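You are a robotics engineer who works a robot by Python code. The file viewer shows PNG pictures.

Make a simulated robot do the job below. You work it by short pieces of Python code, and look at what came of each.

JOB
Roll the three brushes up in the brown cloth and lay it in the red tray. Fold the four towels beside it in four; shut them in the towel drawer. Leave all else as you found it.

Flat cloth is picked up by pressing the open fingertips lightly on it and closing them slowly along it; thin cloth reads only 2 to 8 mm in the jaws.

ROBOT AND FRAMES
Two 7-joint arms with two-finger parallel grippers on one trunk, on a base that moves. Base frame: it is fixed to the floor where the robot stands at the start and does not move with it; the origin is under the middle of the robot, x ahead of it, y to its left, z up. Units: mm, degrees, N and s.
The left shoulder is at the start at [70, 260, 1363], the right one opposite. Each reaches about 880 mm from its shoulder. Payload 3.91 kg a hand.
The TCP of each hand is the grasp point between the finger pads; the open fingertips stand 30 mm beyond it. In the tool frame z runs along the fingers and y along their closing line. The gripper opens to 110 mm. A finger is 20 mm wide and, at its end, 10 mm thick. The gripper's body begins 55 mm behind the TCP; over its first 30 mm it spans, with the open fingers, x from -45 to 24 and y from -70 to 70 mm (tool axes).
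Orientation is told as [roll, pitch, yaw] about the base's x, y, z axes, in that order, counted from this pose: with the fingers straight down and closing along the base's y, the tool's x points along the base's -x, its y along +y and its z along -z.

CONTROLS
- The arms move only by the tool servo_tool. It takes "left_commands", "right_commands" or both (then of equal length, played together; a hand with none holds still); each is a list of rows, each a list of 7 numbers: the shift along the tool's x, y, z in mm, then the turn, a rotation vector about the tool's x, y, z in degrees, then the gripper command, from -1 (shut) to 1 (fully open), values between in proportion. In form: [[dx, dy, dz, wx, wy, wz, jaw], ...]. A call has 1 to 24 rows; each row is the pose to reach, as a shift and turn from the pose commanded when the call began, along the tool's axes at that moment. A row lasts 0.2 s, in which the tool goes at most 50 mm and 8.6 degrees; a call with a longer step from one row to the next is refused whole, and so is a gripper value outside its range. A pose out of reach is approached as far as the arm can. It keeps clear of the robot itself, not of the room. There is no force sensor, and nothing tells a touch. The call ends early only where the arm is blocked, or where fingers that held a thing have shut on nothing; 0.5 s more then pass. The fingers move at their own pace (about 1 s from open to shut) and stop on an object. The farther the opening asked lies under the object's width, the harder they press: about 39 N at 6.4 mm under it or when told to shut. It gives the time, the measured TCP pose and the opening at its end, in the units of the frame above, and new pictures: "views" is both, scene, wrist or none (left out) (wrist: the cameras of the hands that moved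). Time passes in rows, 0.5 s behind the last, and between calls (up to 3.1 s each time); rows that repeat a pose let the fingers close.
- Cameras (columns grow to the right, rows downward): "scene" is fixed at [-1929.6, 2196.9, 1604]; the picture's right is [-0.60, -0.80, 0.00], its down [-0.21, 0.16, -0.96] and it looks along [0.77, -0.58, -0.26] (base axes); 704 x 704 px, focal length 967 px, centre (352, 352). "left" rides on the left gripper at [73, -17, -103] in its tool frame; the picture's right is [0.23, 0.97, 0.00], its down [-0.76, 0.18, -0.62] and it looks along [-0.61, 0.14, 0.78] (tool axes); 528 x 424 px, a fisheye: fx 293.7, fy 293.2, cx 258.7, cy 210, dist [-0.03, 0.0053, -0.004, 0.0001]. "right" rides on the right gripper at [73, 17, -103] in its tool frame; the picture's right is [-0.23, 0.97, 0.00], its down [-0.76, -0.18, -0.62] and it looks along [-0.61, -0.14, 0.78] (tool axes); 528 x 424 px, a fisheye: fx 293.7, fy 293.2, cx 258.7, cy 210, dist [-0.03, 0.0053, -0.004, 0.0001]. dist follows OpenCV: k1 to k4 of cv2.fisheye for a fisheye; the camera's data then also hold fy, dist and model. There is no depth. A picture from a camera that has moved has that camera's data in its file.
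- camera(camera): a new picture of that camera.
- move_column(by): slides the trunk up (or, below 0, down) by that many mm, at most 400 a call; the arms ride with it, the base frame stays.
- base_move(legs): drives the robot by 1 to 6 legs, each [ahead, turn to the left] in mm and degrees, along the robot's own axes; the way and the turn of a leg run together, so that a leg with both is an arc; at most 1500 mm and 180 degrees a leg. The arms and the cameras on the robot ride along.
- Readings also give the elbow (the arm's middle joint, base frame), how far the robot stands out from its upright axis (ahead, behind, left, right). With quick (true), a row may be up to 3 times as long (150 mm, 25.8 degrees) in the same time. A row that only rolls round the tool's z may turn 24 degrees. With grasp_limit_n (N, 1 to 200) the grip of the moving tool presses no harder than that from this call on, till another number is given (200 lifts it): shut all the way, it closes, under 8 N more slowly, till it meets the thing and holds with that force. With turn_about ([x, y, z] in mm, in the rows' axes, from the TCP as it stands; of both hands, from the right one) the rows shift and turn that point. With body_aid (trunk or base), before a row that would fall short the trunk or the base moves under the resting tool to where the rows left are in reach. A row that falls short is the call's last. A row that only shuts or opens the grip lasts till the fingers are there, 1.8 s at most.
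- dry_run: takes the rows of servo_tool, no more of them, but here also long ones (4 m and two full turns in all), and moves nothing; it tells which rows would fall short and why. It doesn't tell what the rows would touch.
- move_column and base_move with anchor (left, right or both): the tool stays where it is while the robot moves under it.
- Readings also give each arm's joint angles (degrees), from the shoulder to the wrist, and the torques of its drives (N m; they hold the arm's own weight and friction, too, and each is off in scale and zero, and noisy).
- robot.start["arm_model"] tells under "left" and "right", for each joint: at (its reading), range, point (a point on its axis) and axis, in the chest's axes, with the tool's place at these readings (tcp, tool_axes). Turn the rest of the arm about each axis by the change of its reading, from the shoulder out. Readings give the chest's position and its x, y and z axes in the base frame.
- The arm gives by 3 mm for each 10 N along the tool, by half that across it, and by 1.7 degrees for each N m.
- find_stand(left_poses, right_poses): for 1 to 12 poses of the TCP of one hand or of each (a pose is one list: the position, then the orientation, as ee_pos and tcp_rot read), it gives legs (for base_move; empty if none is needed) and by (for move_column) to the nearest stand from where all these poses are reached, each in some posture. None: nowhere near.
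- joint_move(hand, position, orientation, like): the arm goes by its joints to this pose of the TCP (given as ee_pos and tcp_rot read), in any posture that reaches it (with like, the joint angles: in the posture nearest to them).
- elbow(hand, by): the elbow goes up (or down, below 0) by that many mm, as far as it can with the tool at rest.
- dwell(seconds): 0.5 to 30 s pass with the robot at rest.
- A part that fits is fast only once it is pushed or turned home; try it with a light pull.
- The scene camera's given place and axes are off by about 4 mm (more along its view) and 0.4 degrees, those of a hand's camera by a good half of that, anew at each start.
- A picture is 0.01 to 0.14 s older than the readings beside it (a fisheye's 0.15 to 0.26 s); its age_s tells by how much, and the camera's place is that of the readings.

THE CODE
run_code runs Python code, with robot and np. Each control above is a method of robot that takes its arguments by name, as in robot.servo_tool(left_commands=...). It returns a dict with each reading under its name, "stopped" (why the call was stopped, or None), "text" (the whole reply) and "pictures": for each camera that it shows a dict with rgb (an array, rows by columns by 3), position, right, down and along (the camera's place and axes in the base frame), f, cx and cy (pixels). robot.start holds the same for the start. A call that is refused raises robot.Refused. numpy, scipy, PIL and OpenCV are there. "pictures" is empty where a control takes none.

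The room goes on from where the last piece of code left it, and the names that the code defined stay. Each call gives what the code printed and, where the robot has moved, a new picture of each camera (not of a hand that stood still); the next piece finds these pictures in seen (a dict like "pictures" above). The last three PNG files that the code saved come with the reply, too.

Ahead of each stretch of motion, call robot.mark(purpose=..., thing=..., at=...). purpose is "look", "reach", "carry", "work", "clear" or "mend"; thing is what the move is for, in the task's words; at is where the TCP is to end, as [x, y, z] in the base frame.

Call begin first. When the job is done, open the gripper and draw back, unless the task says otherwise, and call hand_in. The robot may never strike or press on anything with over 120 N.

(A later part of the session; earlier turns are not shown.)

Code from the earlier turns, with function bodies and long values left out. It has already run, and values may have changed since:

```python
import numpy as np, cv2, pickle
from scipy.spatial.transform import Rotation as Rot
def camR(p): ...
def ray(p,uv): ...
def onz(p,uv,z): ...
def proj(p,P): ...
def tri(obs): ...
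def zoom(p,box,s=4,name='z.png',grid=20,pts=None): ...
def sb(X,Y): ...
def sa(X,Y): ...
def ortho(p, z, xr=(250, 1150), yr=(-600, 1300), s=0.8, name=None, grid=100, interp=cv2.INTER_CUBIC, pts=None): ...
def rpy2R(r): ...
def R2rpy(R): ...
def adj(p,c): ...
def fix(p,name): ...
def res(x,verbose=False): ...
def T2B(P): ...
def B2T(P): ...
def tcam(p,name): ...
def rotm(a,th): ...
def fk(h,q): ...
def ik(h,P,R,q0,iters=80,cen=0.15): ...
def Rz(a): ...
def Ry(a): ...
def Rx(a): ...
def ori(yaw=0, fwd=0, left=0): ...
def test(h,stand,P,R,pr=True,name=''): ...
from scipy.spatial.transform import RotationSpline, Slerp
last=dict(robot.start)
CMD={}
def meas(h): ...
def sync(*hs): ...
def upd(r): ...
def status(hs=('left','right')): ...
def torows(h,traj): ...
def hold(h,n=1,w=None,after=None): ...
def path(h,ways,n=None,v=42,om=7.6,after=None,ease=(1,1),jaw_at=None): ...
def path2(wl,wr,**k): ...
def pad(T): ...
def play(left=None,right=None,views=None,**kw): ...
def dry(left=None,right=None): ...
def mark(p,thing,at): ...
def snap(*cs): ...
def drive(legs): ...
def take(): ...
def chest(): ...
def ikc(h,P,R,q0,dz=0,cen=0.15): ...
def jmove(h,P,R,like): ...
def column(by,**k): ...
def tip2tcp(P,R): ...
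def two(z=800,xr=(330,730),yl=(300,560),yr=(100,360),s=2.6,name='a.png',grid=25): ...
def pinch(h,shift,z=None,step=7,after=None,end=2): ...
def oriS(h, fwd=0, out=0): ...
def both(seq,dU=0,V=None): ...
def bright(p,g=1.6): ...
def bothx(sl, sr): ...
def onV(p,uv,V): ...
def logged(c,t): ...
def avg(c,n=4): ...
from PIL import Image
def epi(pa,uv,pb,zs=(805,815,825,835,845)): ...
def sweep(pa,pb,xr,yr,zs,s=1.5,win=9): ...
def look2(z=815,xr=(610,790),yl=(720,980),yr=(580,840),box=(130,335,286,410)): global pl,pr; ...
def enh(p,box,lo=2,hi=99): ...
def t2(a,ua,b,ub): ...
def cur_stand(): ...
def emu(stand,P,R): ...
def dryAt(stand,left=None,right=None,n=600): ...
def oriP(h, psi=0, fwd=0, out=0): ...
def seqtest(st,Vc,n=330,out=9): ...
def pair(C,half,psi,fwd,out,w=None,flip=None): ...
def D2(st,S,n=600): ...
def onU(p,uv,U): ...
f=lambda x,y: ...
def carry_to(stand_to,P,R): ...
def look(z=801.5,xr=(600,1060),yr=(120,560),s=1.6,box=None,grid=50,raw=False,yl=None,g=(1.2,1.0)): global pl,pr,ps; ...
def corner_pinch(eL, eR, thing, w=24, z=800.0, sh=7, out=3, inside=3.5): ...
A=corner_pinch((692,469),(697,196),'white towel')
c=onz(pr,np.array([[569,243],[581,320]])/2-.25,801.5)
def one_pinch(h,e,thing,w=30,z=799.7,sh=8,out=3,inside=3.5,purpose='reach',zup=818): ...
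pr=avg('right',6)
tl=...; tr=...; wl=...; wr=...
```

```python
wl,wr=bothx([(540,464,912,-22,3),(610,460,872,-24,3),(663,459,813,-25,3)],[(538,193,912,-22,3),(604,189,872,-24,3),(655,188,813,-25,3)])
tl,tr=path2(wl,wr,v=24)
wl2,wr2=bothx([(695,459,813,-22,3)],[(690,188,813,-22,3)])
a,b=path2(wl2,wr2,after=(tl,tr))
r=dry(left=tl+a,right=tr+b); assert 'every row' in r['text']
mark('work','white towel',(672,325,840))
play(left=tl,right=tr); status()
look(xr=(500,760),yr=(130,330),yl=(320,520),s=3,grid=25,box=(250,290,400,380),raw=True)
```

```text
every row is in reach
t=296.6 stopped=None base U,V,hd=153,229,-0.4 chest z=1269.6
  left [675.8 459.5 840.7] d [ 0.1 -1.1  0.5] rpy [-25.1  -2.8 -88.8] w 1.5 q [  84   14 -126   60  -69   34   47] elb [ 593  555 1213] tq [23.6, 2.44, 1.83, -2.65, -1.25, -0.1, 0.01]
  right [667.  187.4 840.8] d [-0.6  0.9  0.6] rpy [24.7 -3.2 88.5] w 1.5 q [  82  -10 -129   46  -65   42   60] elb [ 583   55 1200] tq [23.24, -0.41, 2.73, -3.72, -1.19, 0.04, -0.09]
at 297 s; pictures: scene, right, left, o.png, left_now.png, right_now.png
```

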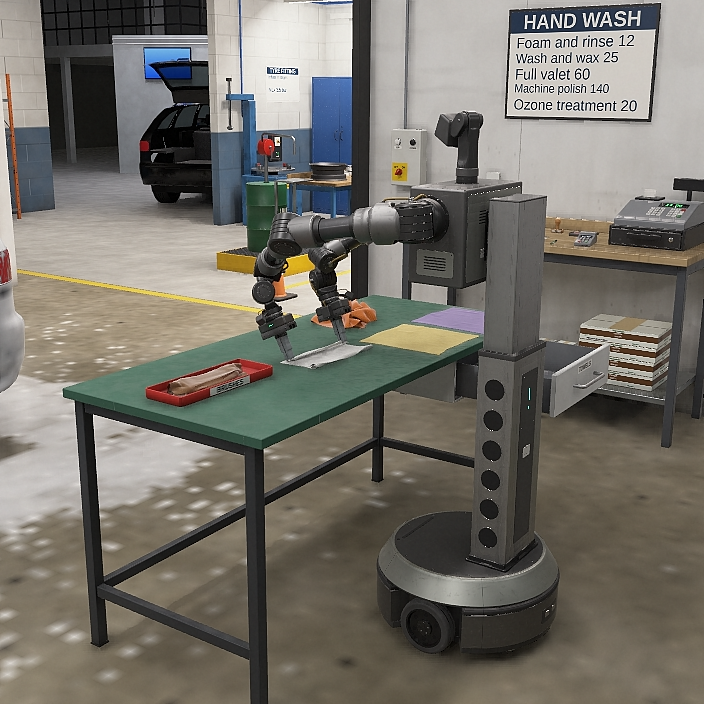

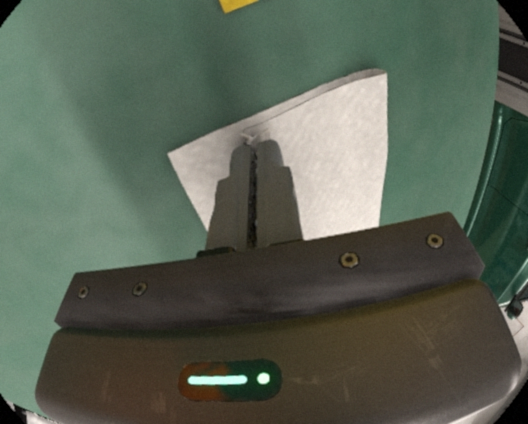

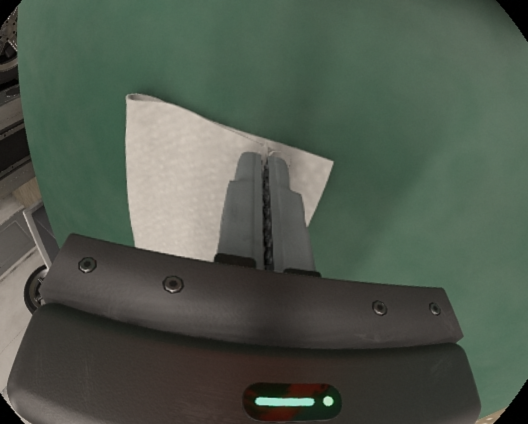

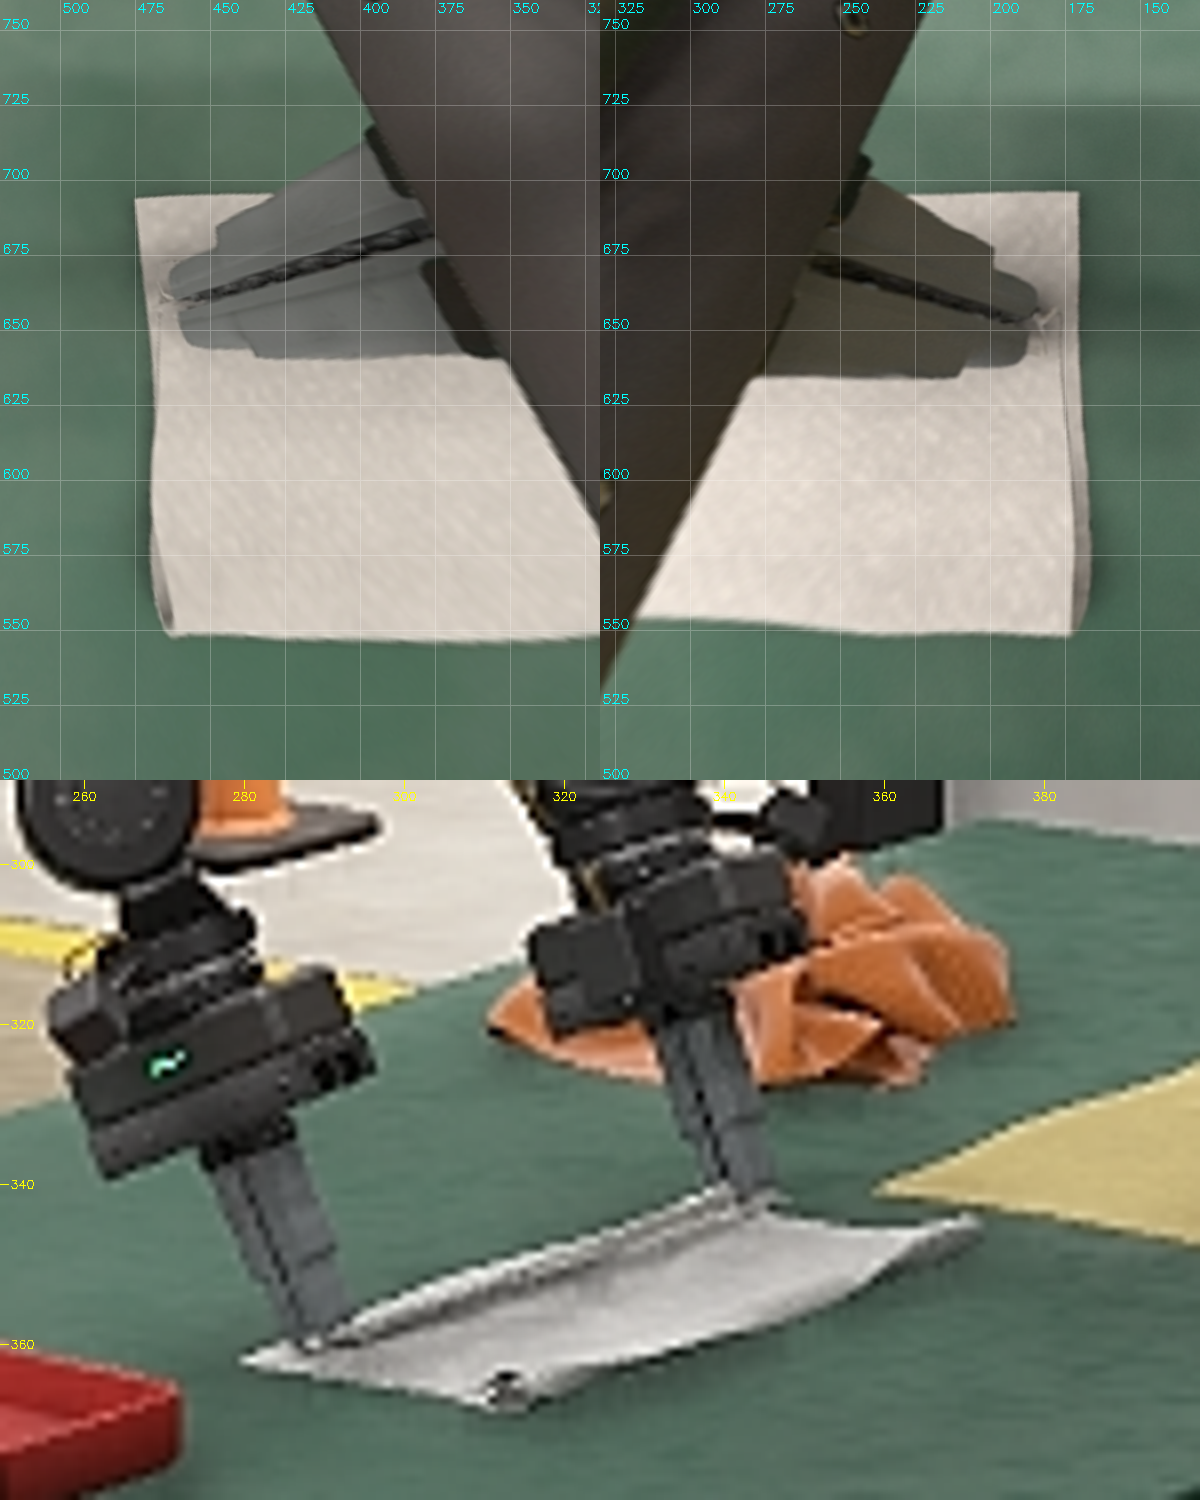

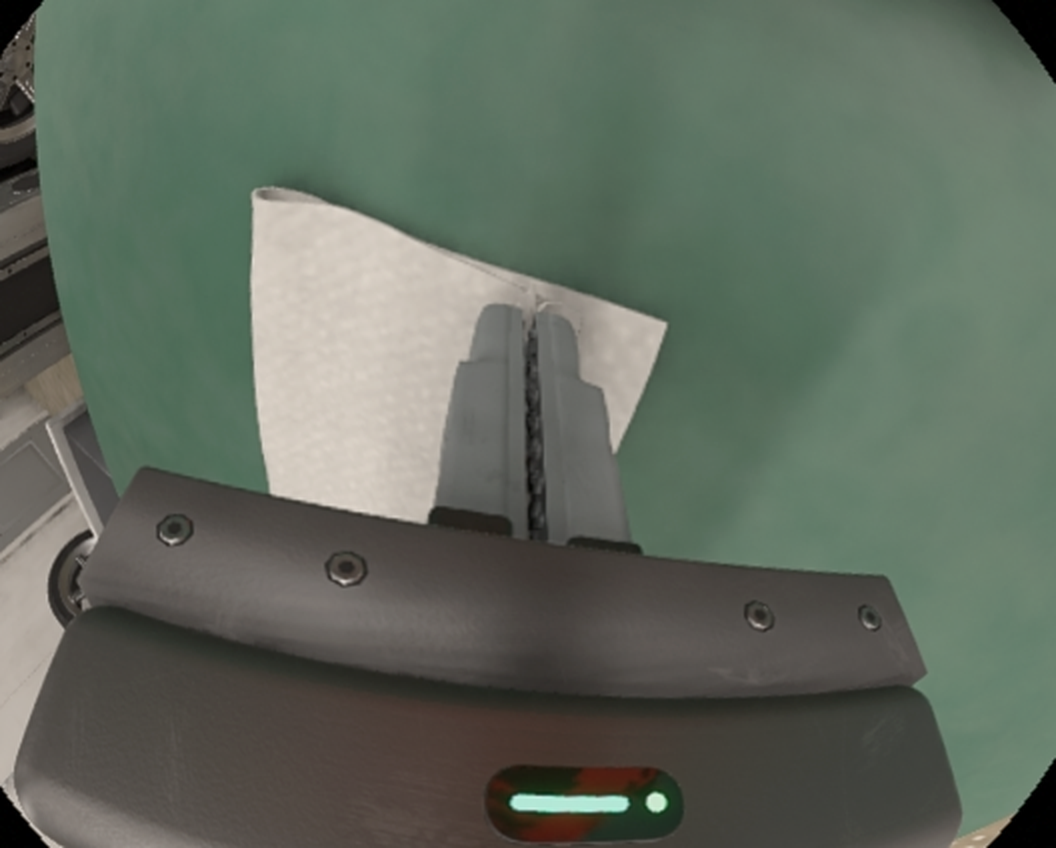

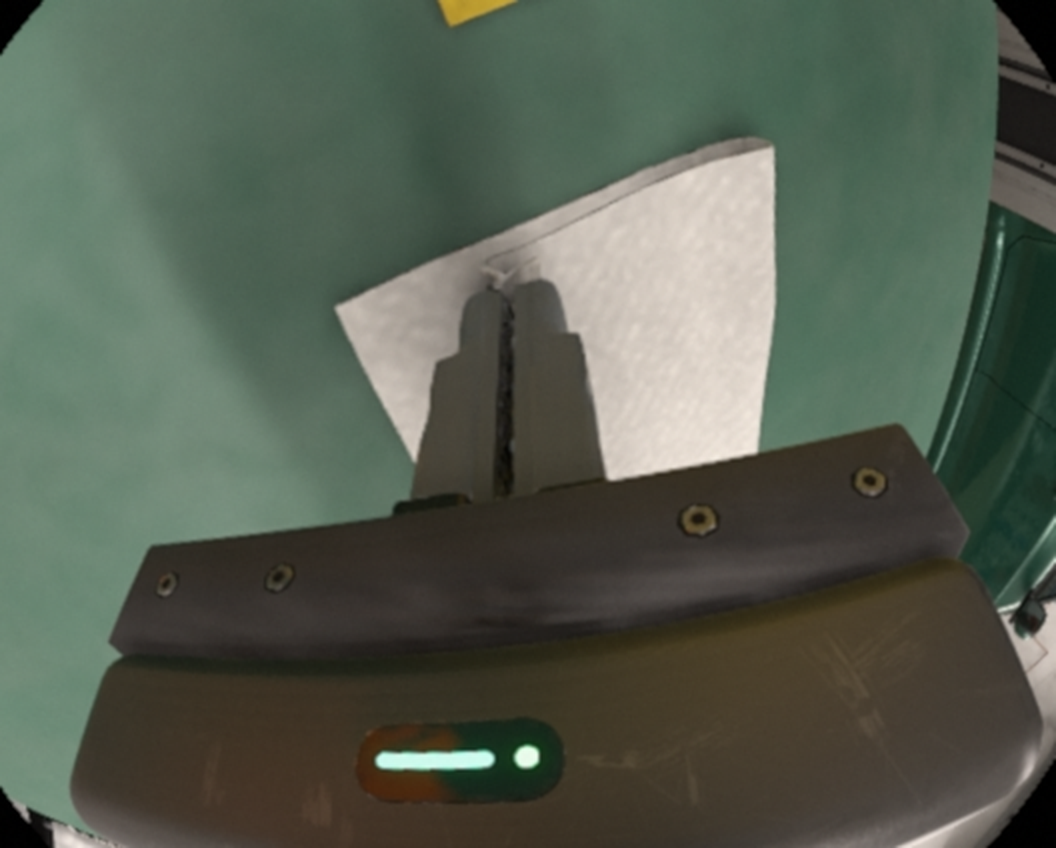

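```python
def tips():
    return [CMD[h][0]+CMD[h][1][:,2]*30 for h in('left','right')]
def release1(thing,sweep=32,up=(20,55),w=19,z=813,fw=-25,sgn=1):
    T=tips()
    tl=[];tr=[]
    for du,ww in((2,w),(6,w),(11,w)):
        a,b=bothx(*[[(t[0]+sgn*du,t[1],z,fw,3,ww)] for t in T]); tl+=a; tr+=b
    wl,wr=bothx(*[[(t[0]+sgn*sweep,t[1],z,fw+3*sgn,3,w),(t[0]+sgn*(sweep+8),t[1],z+14,fw+7*sgn,3,w+3),(t[0]+sgn*up[0],t[1],z+up[1],fw*.3,3,w+10)] for t in T])
    a,b=path2(wl,wr,after=(tl,tr),v=14,ease=(0,1)); tl+=a; tr+=b
    r=dry(left=tl,right=tr); assert 'every row' in r['text']
    mark('clear',thing,(wl[-1][0]+wr[-1][0])/2)
    play(left=tl,right=tr); status()
release1('white towel',up=(10,65))
look(xr=(500,760),yr=(130,380),yl=(270,520),s=2.6,grid=25,box=(250,290,400,380))
```

```text
every row is in reach
t=299.7 stopped=None base U,V,hd=153,229,-0.4 chest z=1271.3
  left [676.8 460.2 907.9] d [-0.1 -0.3  0.2] rpy [ -7.7  -3.1 -89.7] w 29.6 q [  93   27 -118   90  -64   11   63] elb [ 573  636 1277] tq [21.62, 0.22, 6.7, -1.36, -0.14, 0.29, -0.07]
  right [668.9 186.2 907.5] d [ 0.  -0.3 -0.2] rpy [ 7.6 -2.9 89.3] w 29.6 q [  91    2 -115   78  -64   14   78] elb [ 599  -21 1265] tq [23.83, -1.81, 7.18, -2.13, 0.09, 0.2, -0.02]
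at 300 s; pictures: scene, right, left, o.png
```

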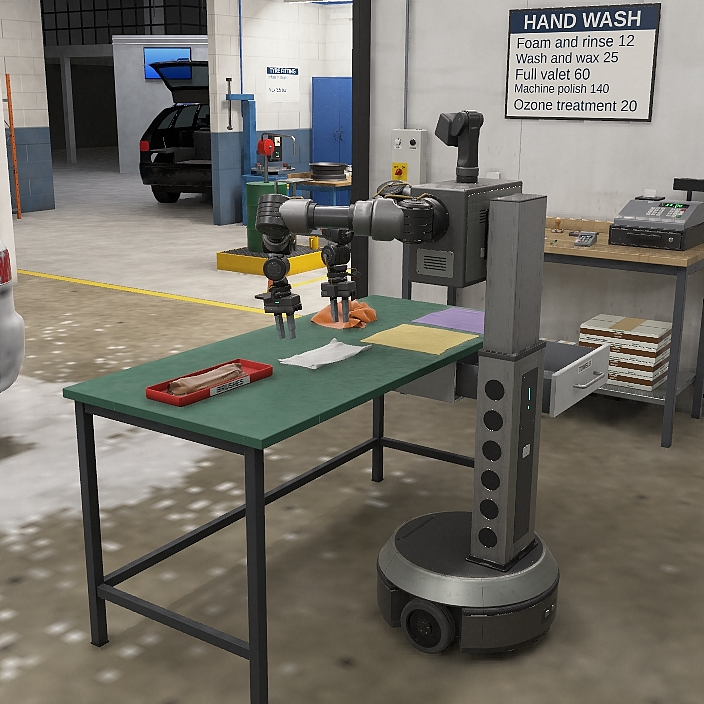

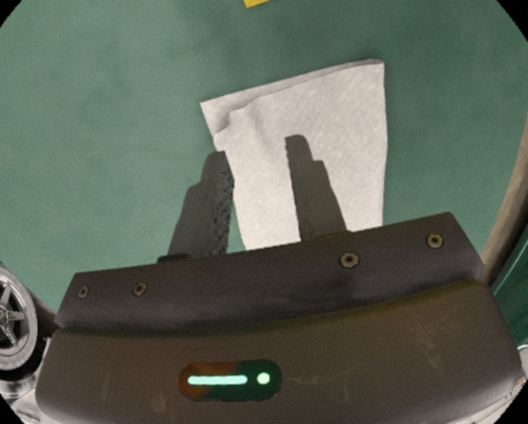

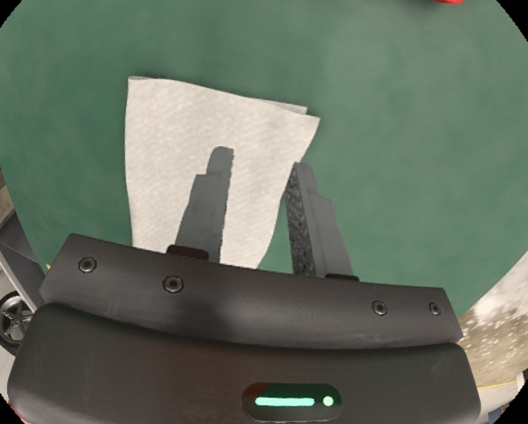

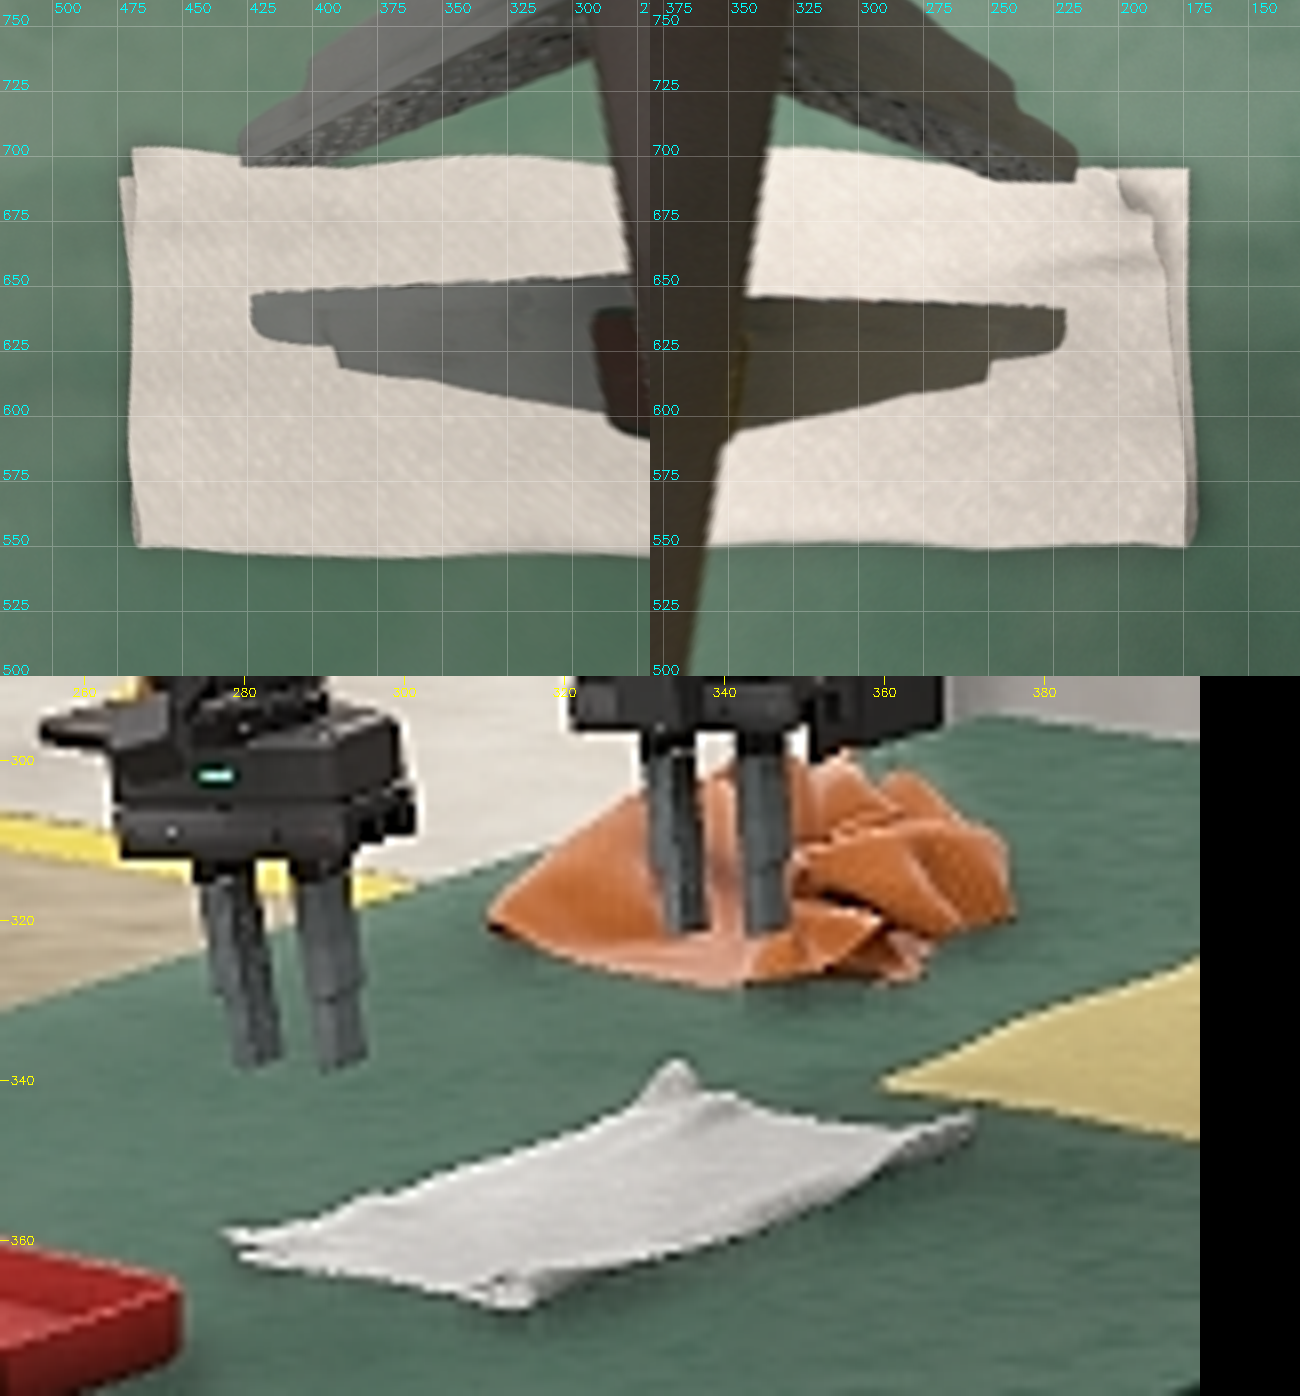

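```python
def oriD(near,lean=9,roll=0):
    # in-depth pair: closing line along V, camera on the far side
    return ori(180,lean if near else -lean,roll)
def W(P,R,w=None): return (tip2tcp(P,R),R,w)
Rf,Rn=oriD(False),oriD(True)
def mixR(a,b,t): return Slerp([0,1],Rot.from_matrix([a,b]))(t).as_matrix()
wl=[W((700,400,878),mixR(CMD['left'][1],Rf,.55),32),W((698,323,858),Rf,32)]
wr=[W((575,235,878),mixR(CMD['right'][1],Rn,.55),32),W((556,323,858),Rn,32)]
tl,tr=path2(wl,wr,v=36,om=8)
a,b=path2([W((698,323,802),Rf),W((694,323,975),Rf)],[W((556,323,802),Rn),W((556,323,975),Rn)],after=(tl,tr))
print(len(tl)); r=dry(left=tl+a,right=tr+b); assert 'every row' in r['text']
mark('reach','white towel',(627,323,832))
play(left=tl,right=tr); status()
look(xr=(500,760),yr=(150,500),s=2,grid=25,box=(250,250,420,380),raw=True)
```

```text
13
every row is in reach
t=302.7 stopped=None base U,V,hd=153,229,-0.4 chest z=1268.3
  left [702.7 322.3 887.3] d [-0.  -0.7 -0.3] rpy [ -0.1  -8.8 179.8] w 32.6 q [  93    3 -127   73  -58   22  -17] elb [ 603  479 1272] tq [23.18, 1.48, 5.75, -2.48, -0.34, 0.18, -0.03]
  right [552.  322.8 887.1] d [ 0.7 -0.2 -0.5] rpy [   0.     9.2 -179.9] w 32.6 q [  90  -20 -116   91  -68  -10   21] elb [ 566  121 1253] tq [18.38, -0.94, 7.62, -0.97, 0.02, -0.27, 0.12]
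at 303 s; pictures: scene, right, left, o.png, left_now.png, right_now.png
```

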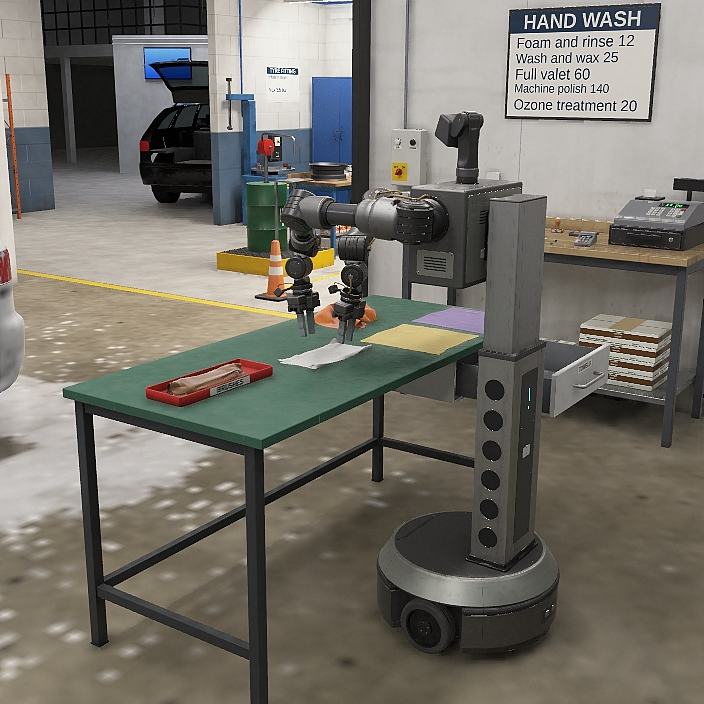

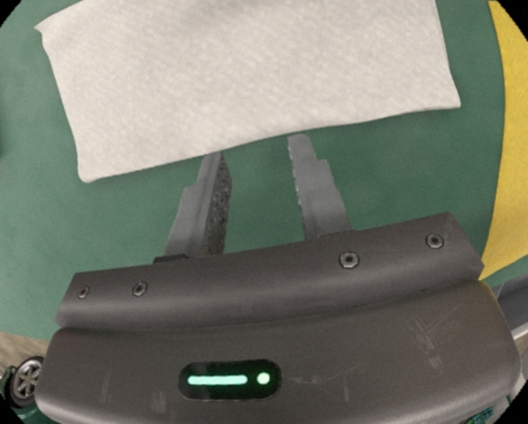

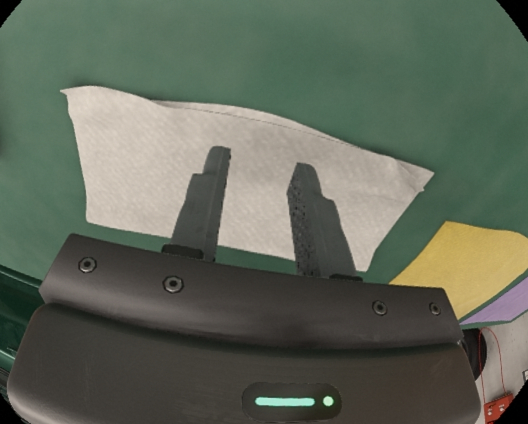

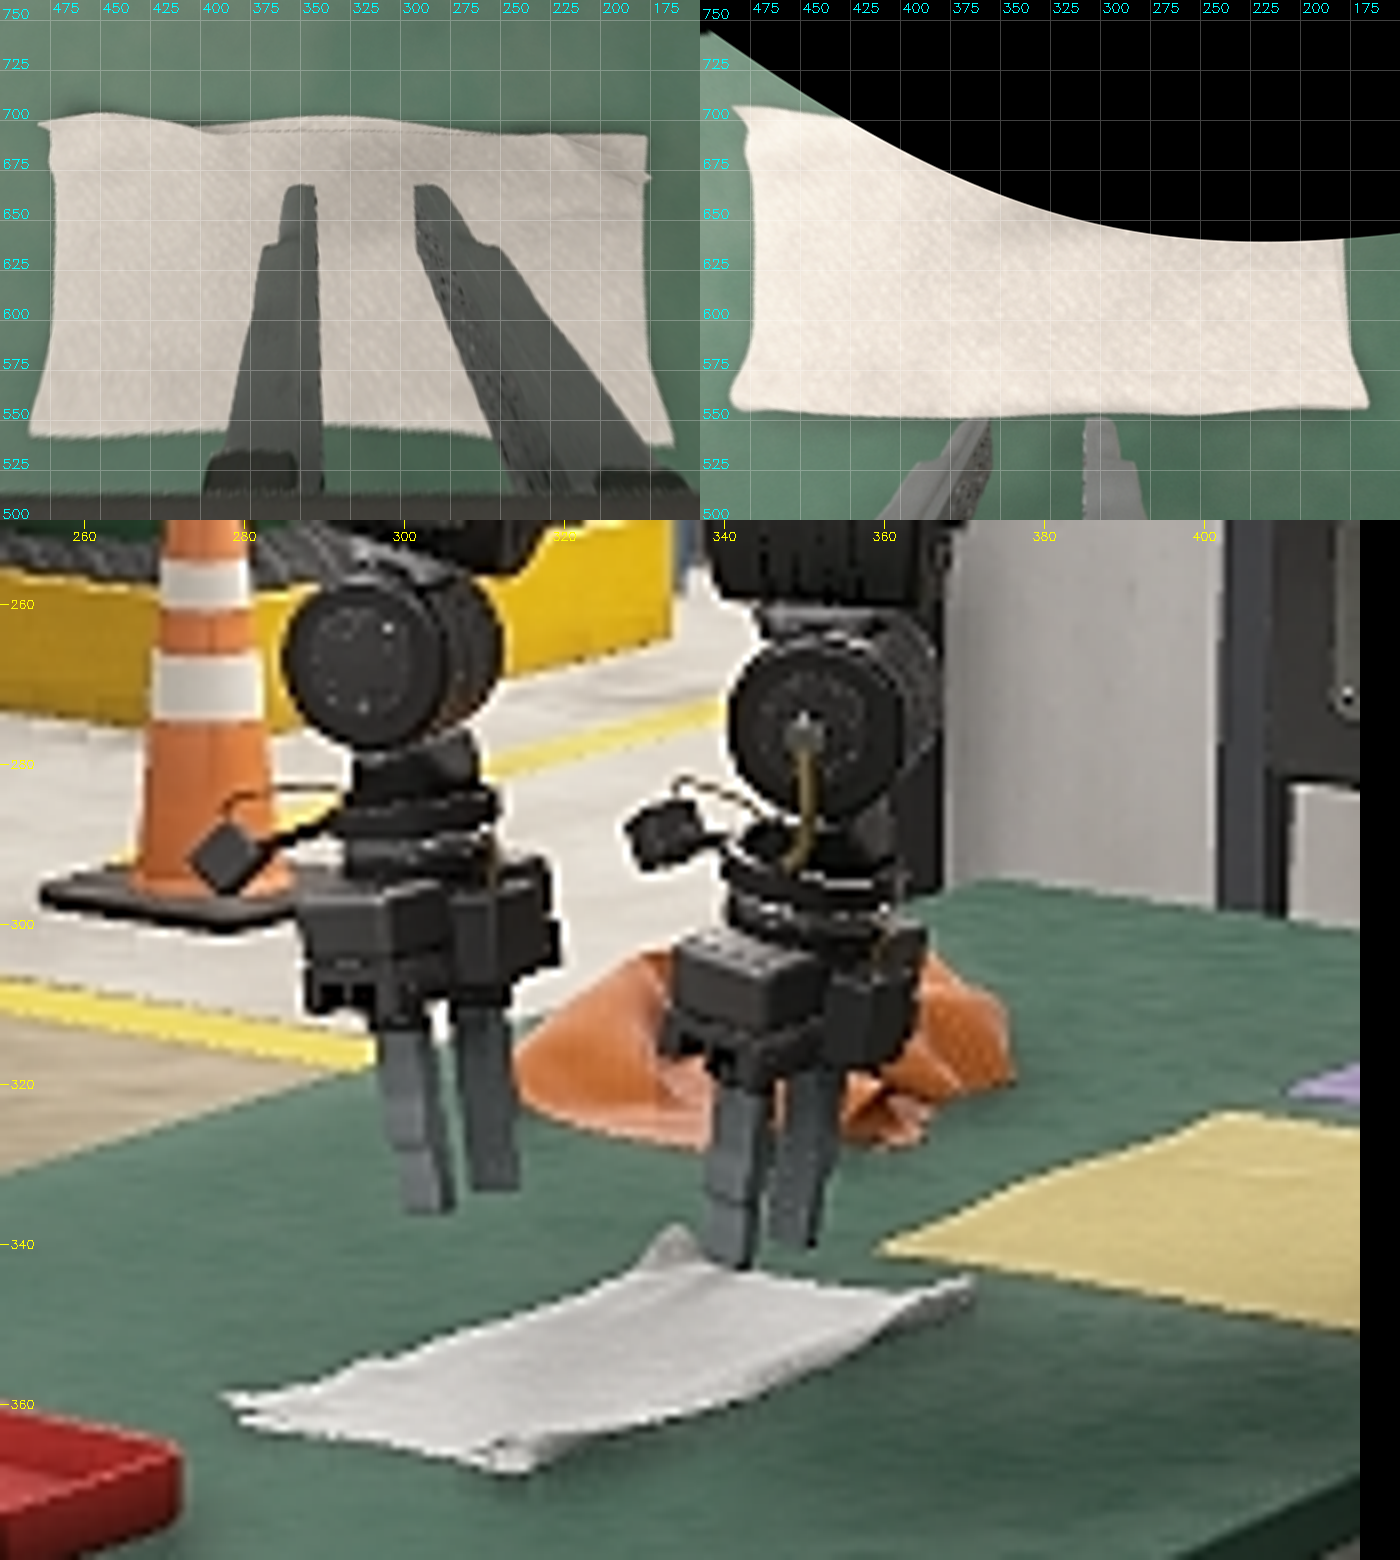

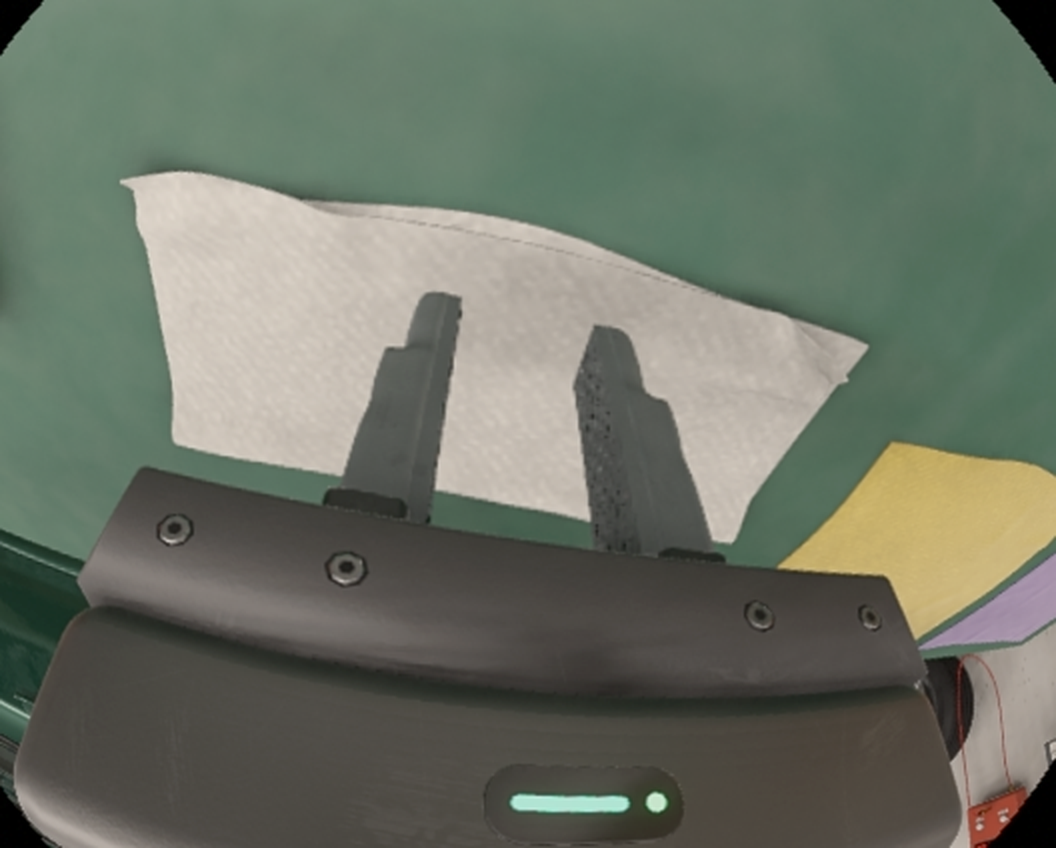

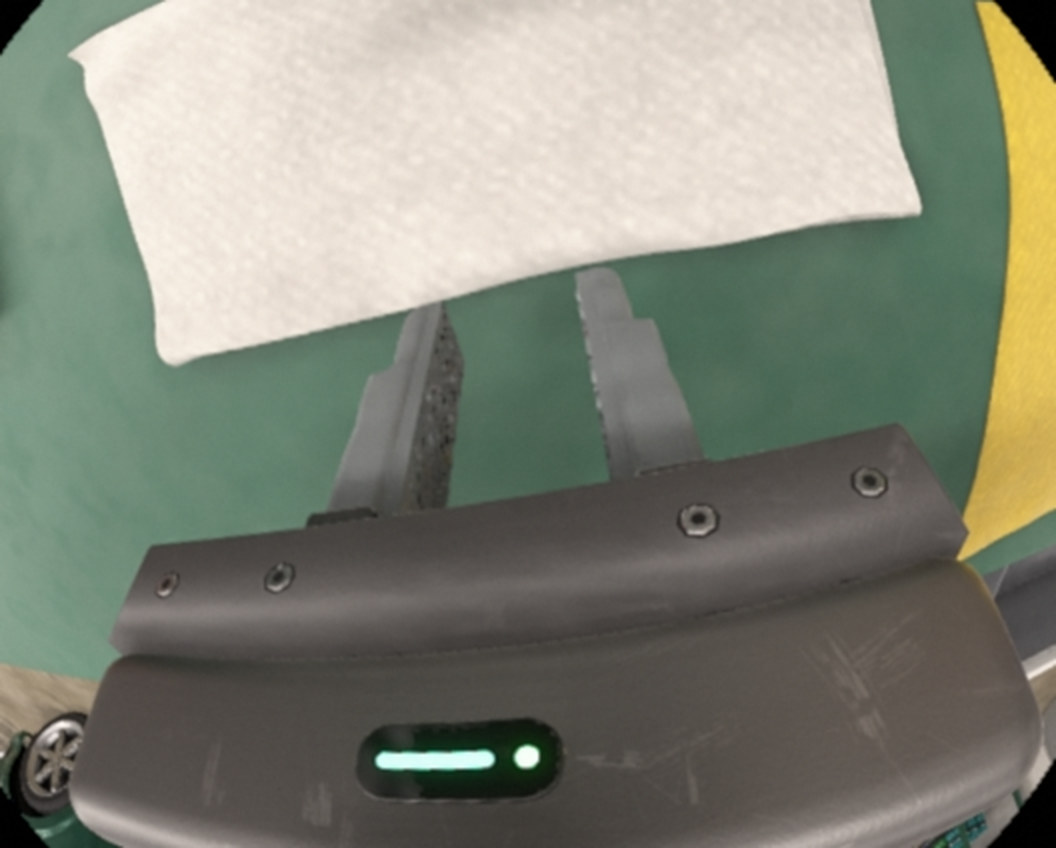

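```python
def ridge_pinch(far,near,Pf,Pn,thing,w=36,lf=14,ln=10,zf=799.8,zn=800.5,yaw=0):
    # Pf,Pn: (U,V) of the fingers' outer edges
    Rf=Rz(yaw)@oriD(False,lf); Rn=Rz(yaw)@oriD(True,ln); e=Rz(yaw)@np.array([1.,0,0])
    cf=np.r_[Pf,zf]-e*10*np.cos(np.radians(lf))+[0,0,10*np.sin(np.radians(lf))]
    cn=np.r_[Pn,zn]+e*10*np.cos(np.radians(ln))+[0,0,10*np.sin(np.radians(ln))]
    ws={far:[W(cf+[0,0,18],Rf,w),W(cf,Rf,w)],near:[W(cn+[0,0,18],Rn,w),W(cn,Rn,w)]}
    T=dict(zip(('left','right'),path2(ws['left'],ws['right'],v=16)))
    for h in T:
        T[h]+=hold(h,1,after=T[h]); T[h]+=pinch(h,(0,0,0),step=5,after=T[h],end=1)
    r=dry(**T); assert 'every row' in r['text']
    mark('reach',thing,(cf+cn)/2+[0,0,30]); play(**T); status()
    return cf,cn,Rf,Rn
cf,cn,Rf,Rn=ridge_pinch('left','right',(703,323),(550,323),'white towel')
pl=avg('left',6); pr=avg('right',6)
a=zoom(bright(pl,1.2),(190,100,340,220),s=5,name=None,grid=20); b=zoom(pr,(190,100,340,220),s=5,name=None,grid=20)
Image.fromarray(np.hstack([a,b])).save('/tmp/z.png')
```

```text
every row is in reach
t=312.6 stopped=None base U,V,hd=153,229,-0.4 chest z=1270.3
  left [700.5 322.4 832.9] d [-0.1 -0.6  1.6] rpy [  -0.3  -13.9 -179.9] w 4.1 q [  84   -2 -128   57  -61   27  -27] elb [ 598  452 1215] tq [21.69, 0.78, 3.69, -2.42, -0.18, 0.15, -0.12]
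  right [554.9 323.  832.5] d [ 0.2 -0.   0.7] rpy [  -0.2   10.  -179.9] w 4.1 q [  80  -20 -117   84  -68  -17   14] elb [ 561  117 1196] tq [16.91, -3.93, 6.66, -0.73, 0.22, -0.08, 0.01]
at 313 s; pictures: scene, right, left, z.png
```

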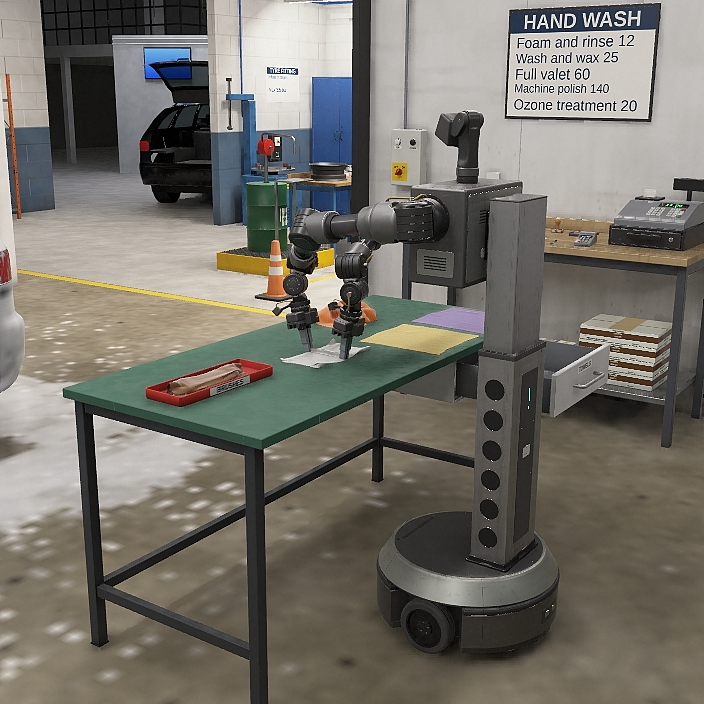

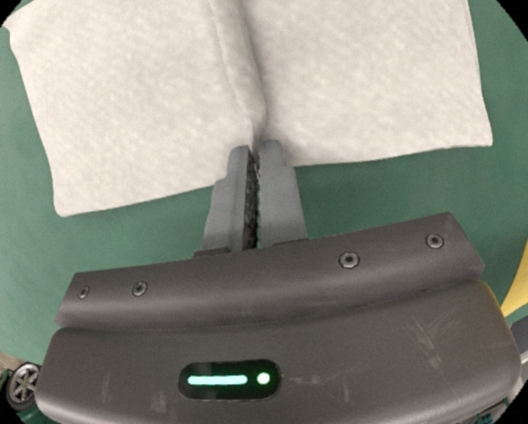

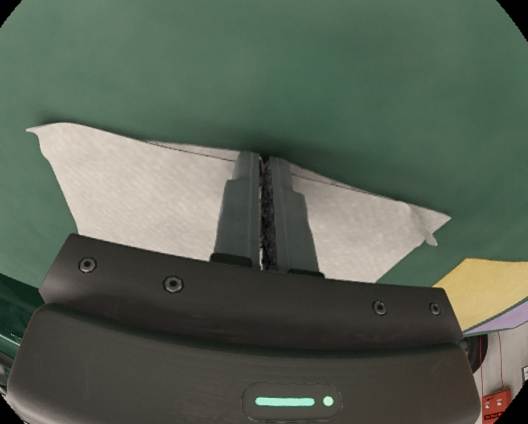

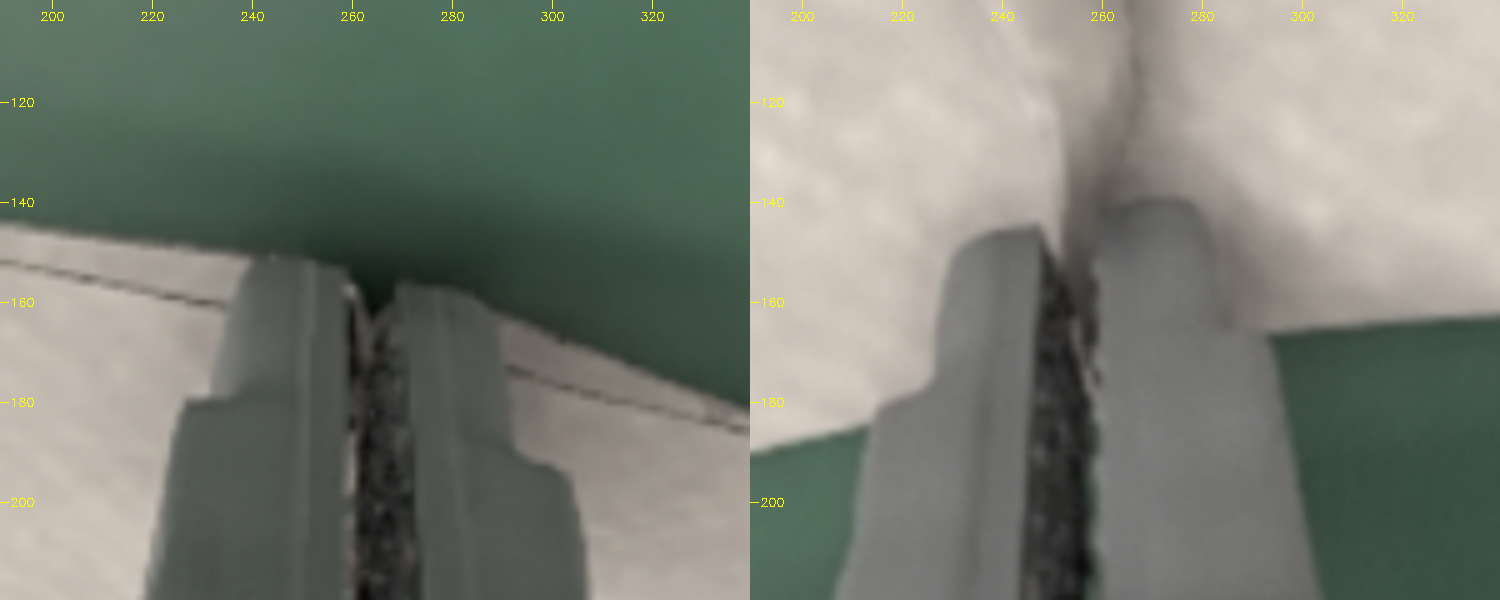

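```python
def ridge_lift(far,near,thing,H=182,spread=1.5,yaw=0):
    T=dict(zip(('left','right'),tips())); e=Rz(yaw)@np.array([1.,0,0])
    ws={far:[W(T[far]+e*spread+[0,0,30],CMD[far][1],0),W(T[far]+e*spread+[0,0,H],CMD[far][1],0)],
        near:[W(T[near]-e*spread+[0,0,30],CMD[near][1],0),W(T[near]-e*spread+[0,0,H],CMD[near][1],0)]}
    tl,tr=path2(ws['left'],ws['right'],v=22)
    r=dry(left=tl,right=tr); assert 'every row' in r['text']
    mark('work',thing,(ws['left'][-1][0]+ws['right'][-1][0])/2); play(left=tl,right=tr); status()
ridge_lift('left','right','white towel')
ps=avg('scene',6); zoom(ps,(260,250,400,380),s=8,name='/tmp/z.png');
```

```text
every row is in reach
t=315.1 stopped=None base U,V,hd=153,229,-0.4 chest z=1270.5
  left [ 702.2  322.4 1013.3] d [ 0.1 -0.6 -0. ] rpy [ -0.3 -14.  180. ] w 4.1 q [ 105    4 -121   74  -70   35  -21] elb [ 594  484 1351] tq [24.01, 1.26, 5.77, -3.54, -0.25, 0.23, -0.09]
  right [ 554.2  322.3 1014.1] d [ 1.1 -0.7  0.3] rpy [  -0.2    9.9 -179.9] w 4.1 q [ 107  -18 -107  101  -70    3   28] elb [ 559  109 1365] tq [17.34, 2.81, 7.44, -2.97, -0.01, 0.0, 0.01]
at 315 s; pictures: scene, right, left, z.png
```

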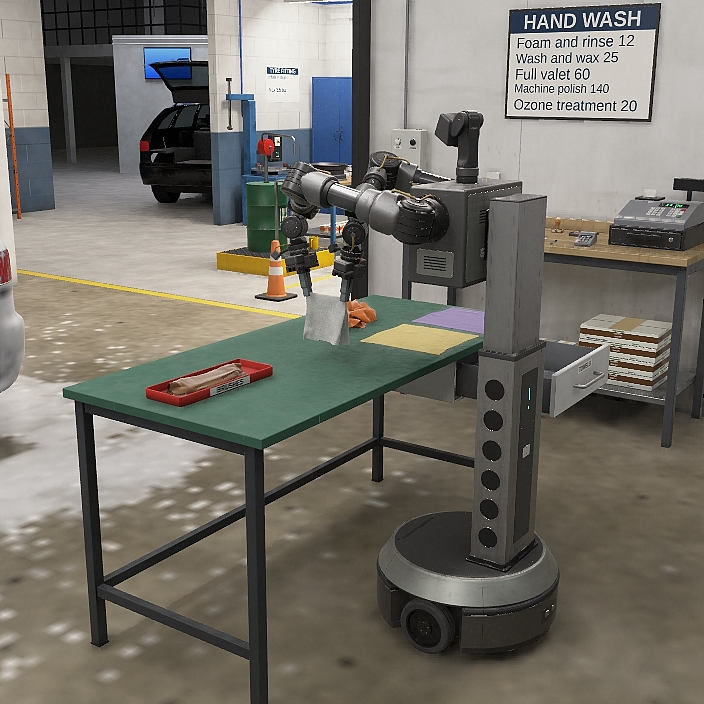

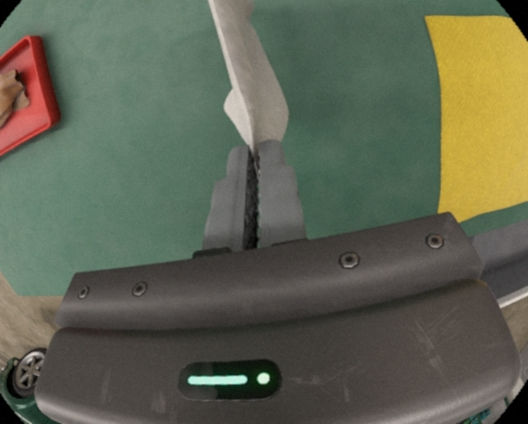

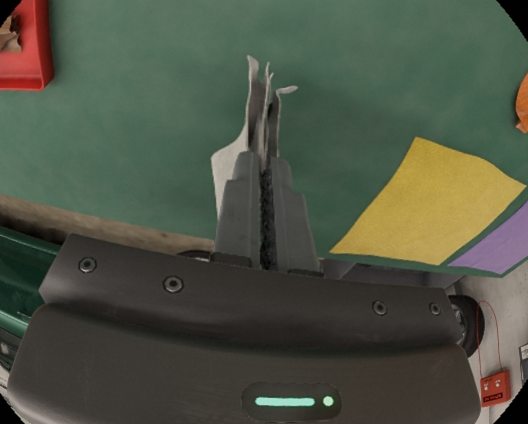

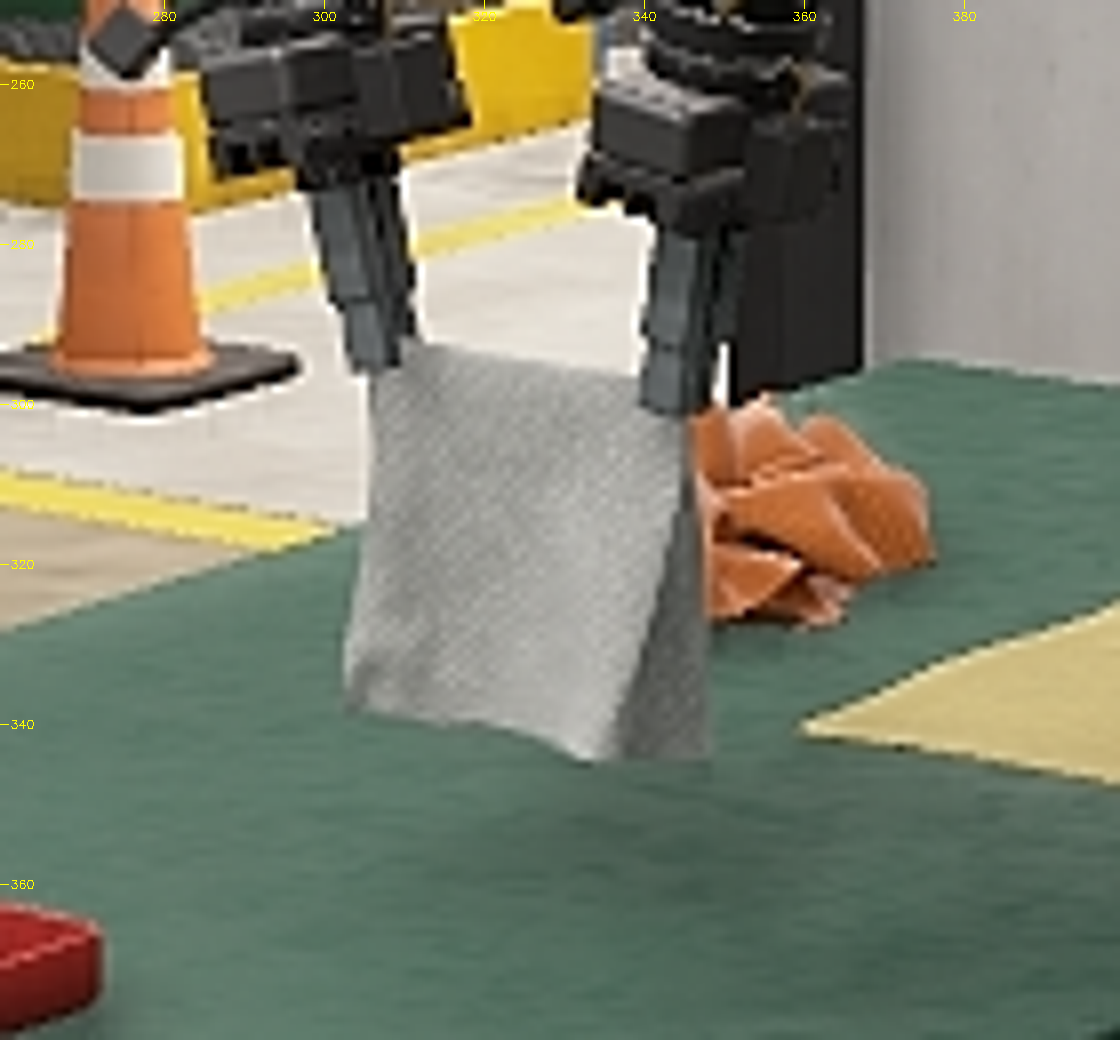

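```python
mark('carry','white towel',(247,-244,1013))
drive([[0,float(-90-cur_stand()[2])]]); status()
look(638,xr=(-30,360),yr=(-520,20),s=1.3,grid=50,raw=True)
```

```text
t=319.8 stopped=None base U,V,hd=148,230,-89.2 chest z=1270.5
  left [ 255.9 -319.9 1013.8] d [0. 0. 0.] rpy [ -0.3 -13.9  91.1] w 3.7 q [ 105    4 -121   74  -70   35  -21] elb [ 415 -209 1352] tq [22.87, 1.85, 4.97, -3.82, -0.15, 0.23, -0.07]
  right [ 253.5 -171.2 1013.3] d [0. 0. 0.] rpy [-0.2 10.  90.7] w 4.1 q [ 107  -18 -107  100  -70    3   28] elb [  42 -181 1364] tq [17.83, 2.71, 7.25, -2.81, -0.13, -0.12, -0.01]
at 320 s; pictures: scene, right, left, o.png, left_now.png, right_now.png
```

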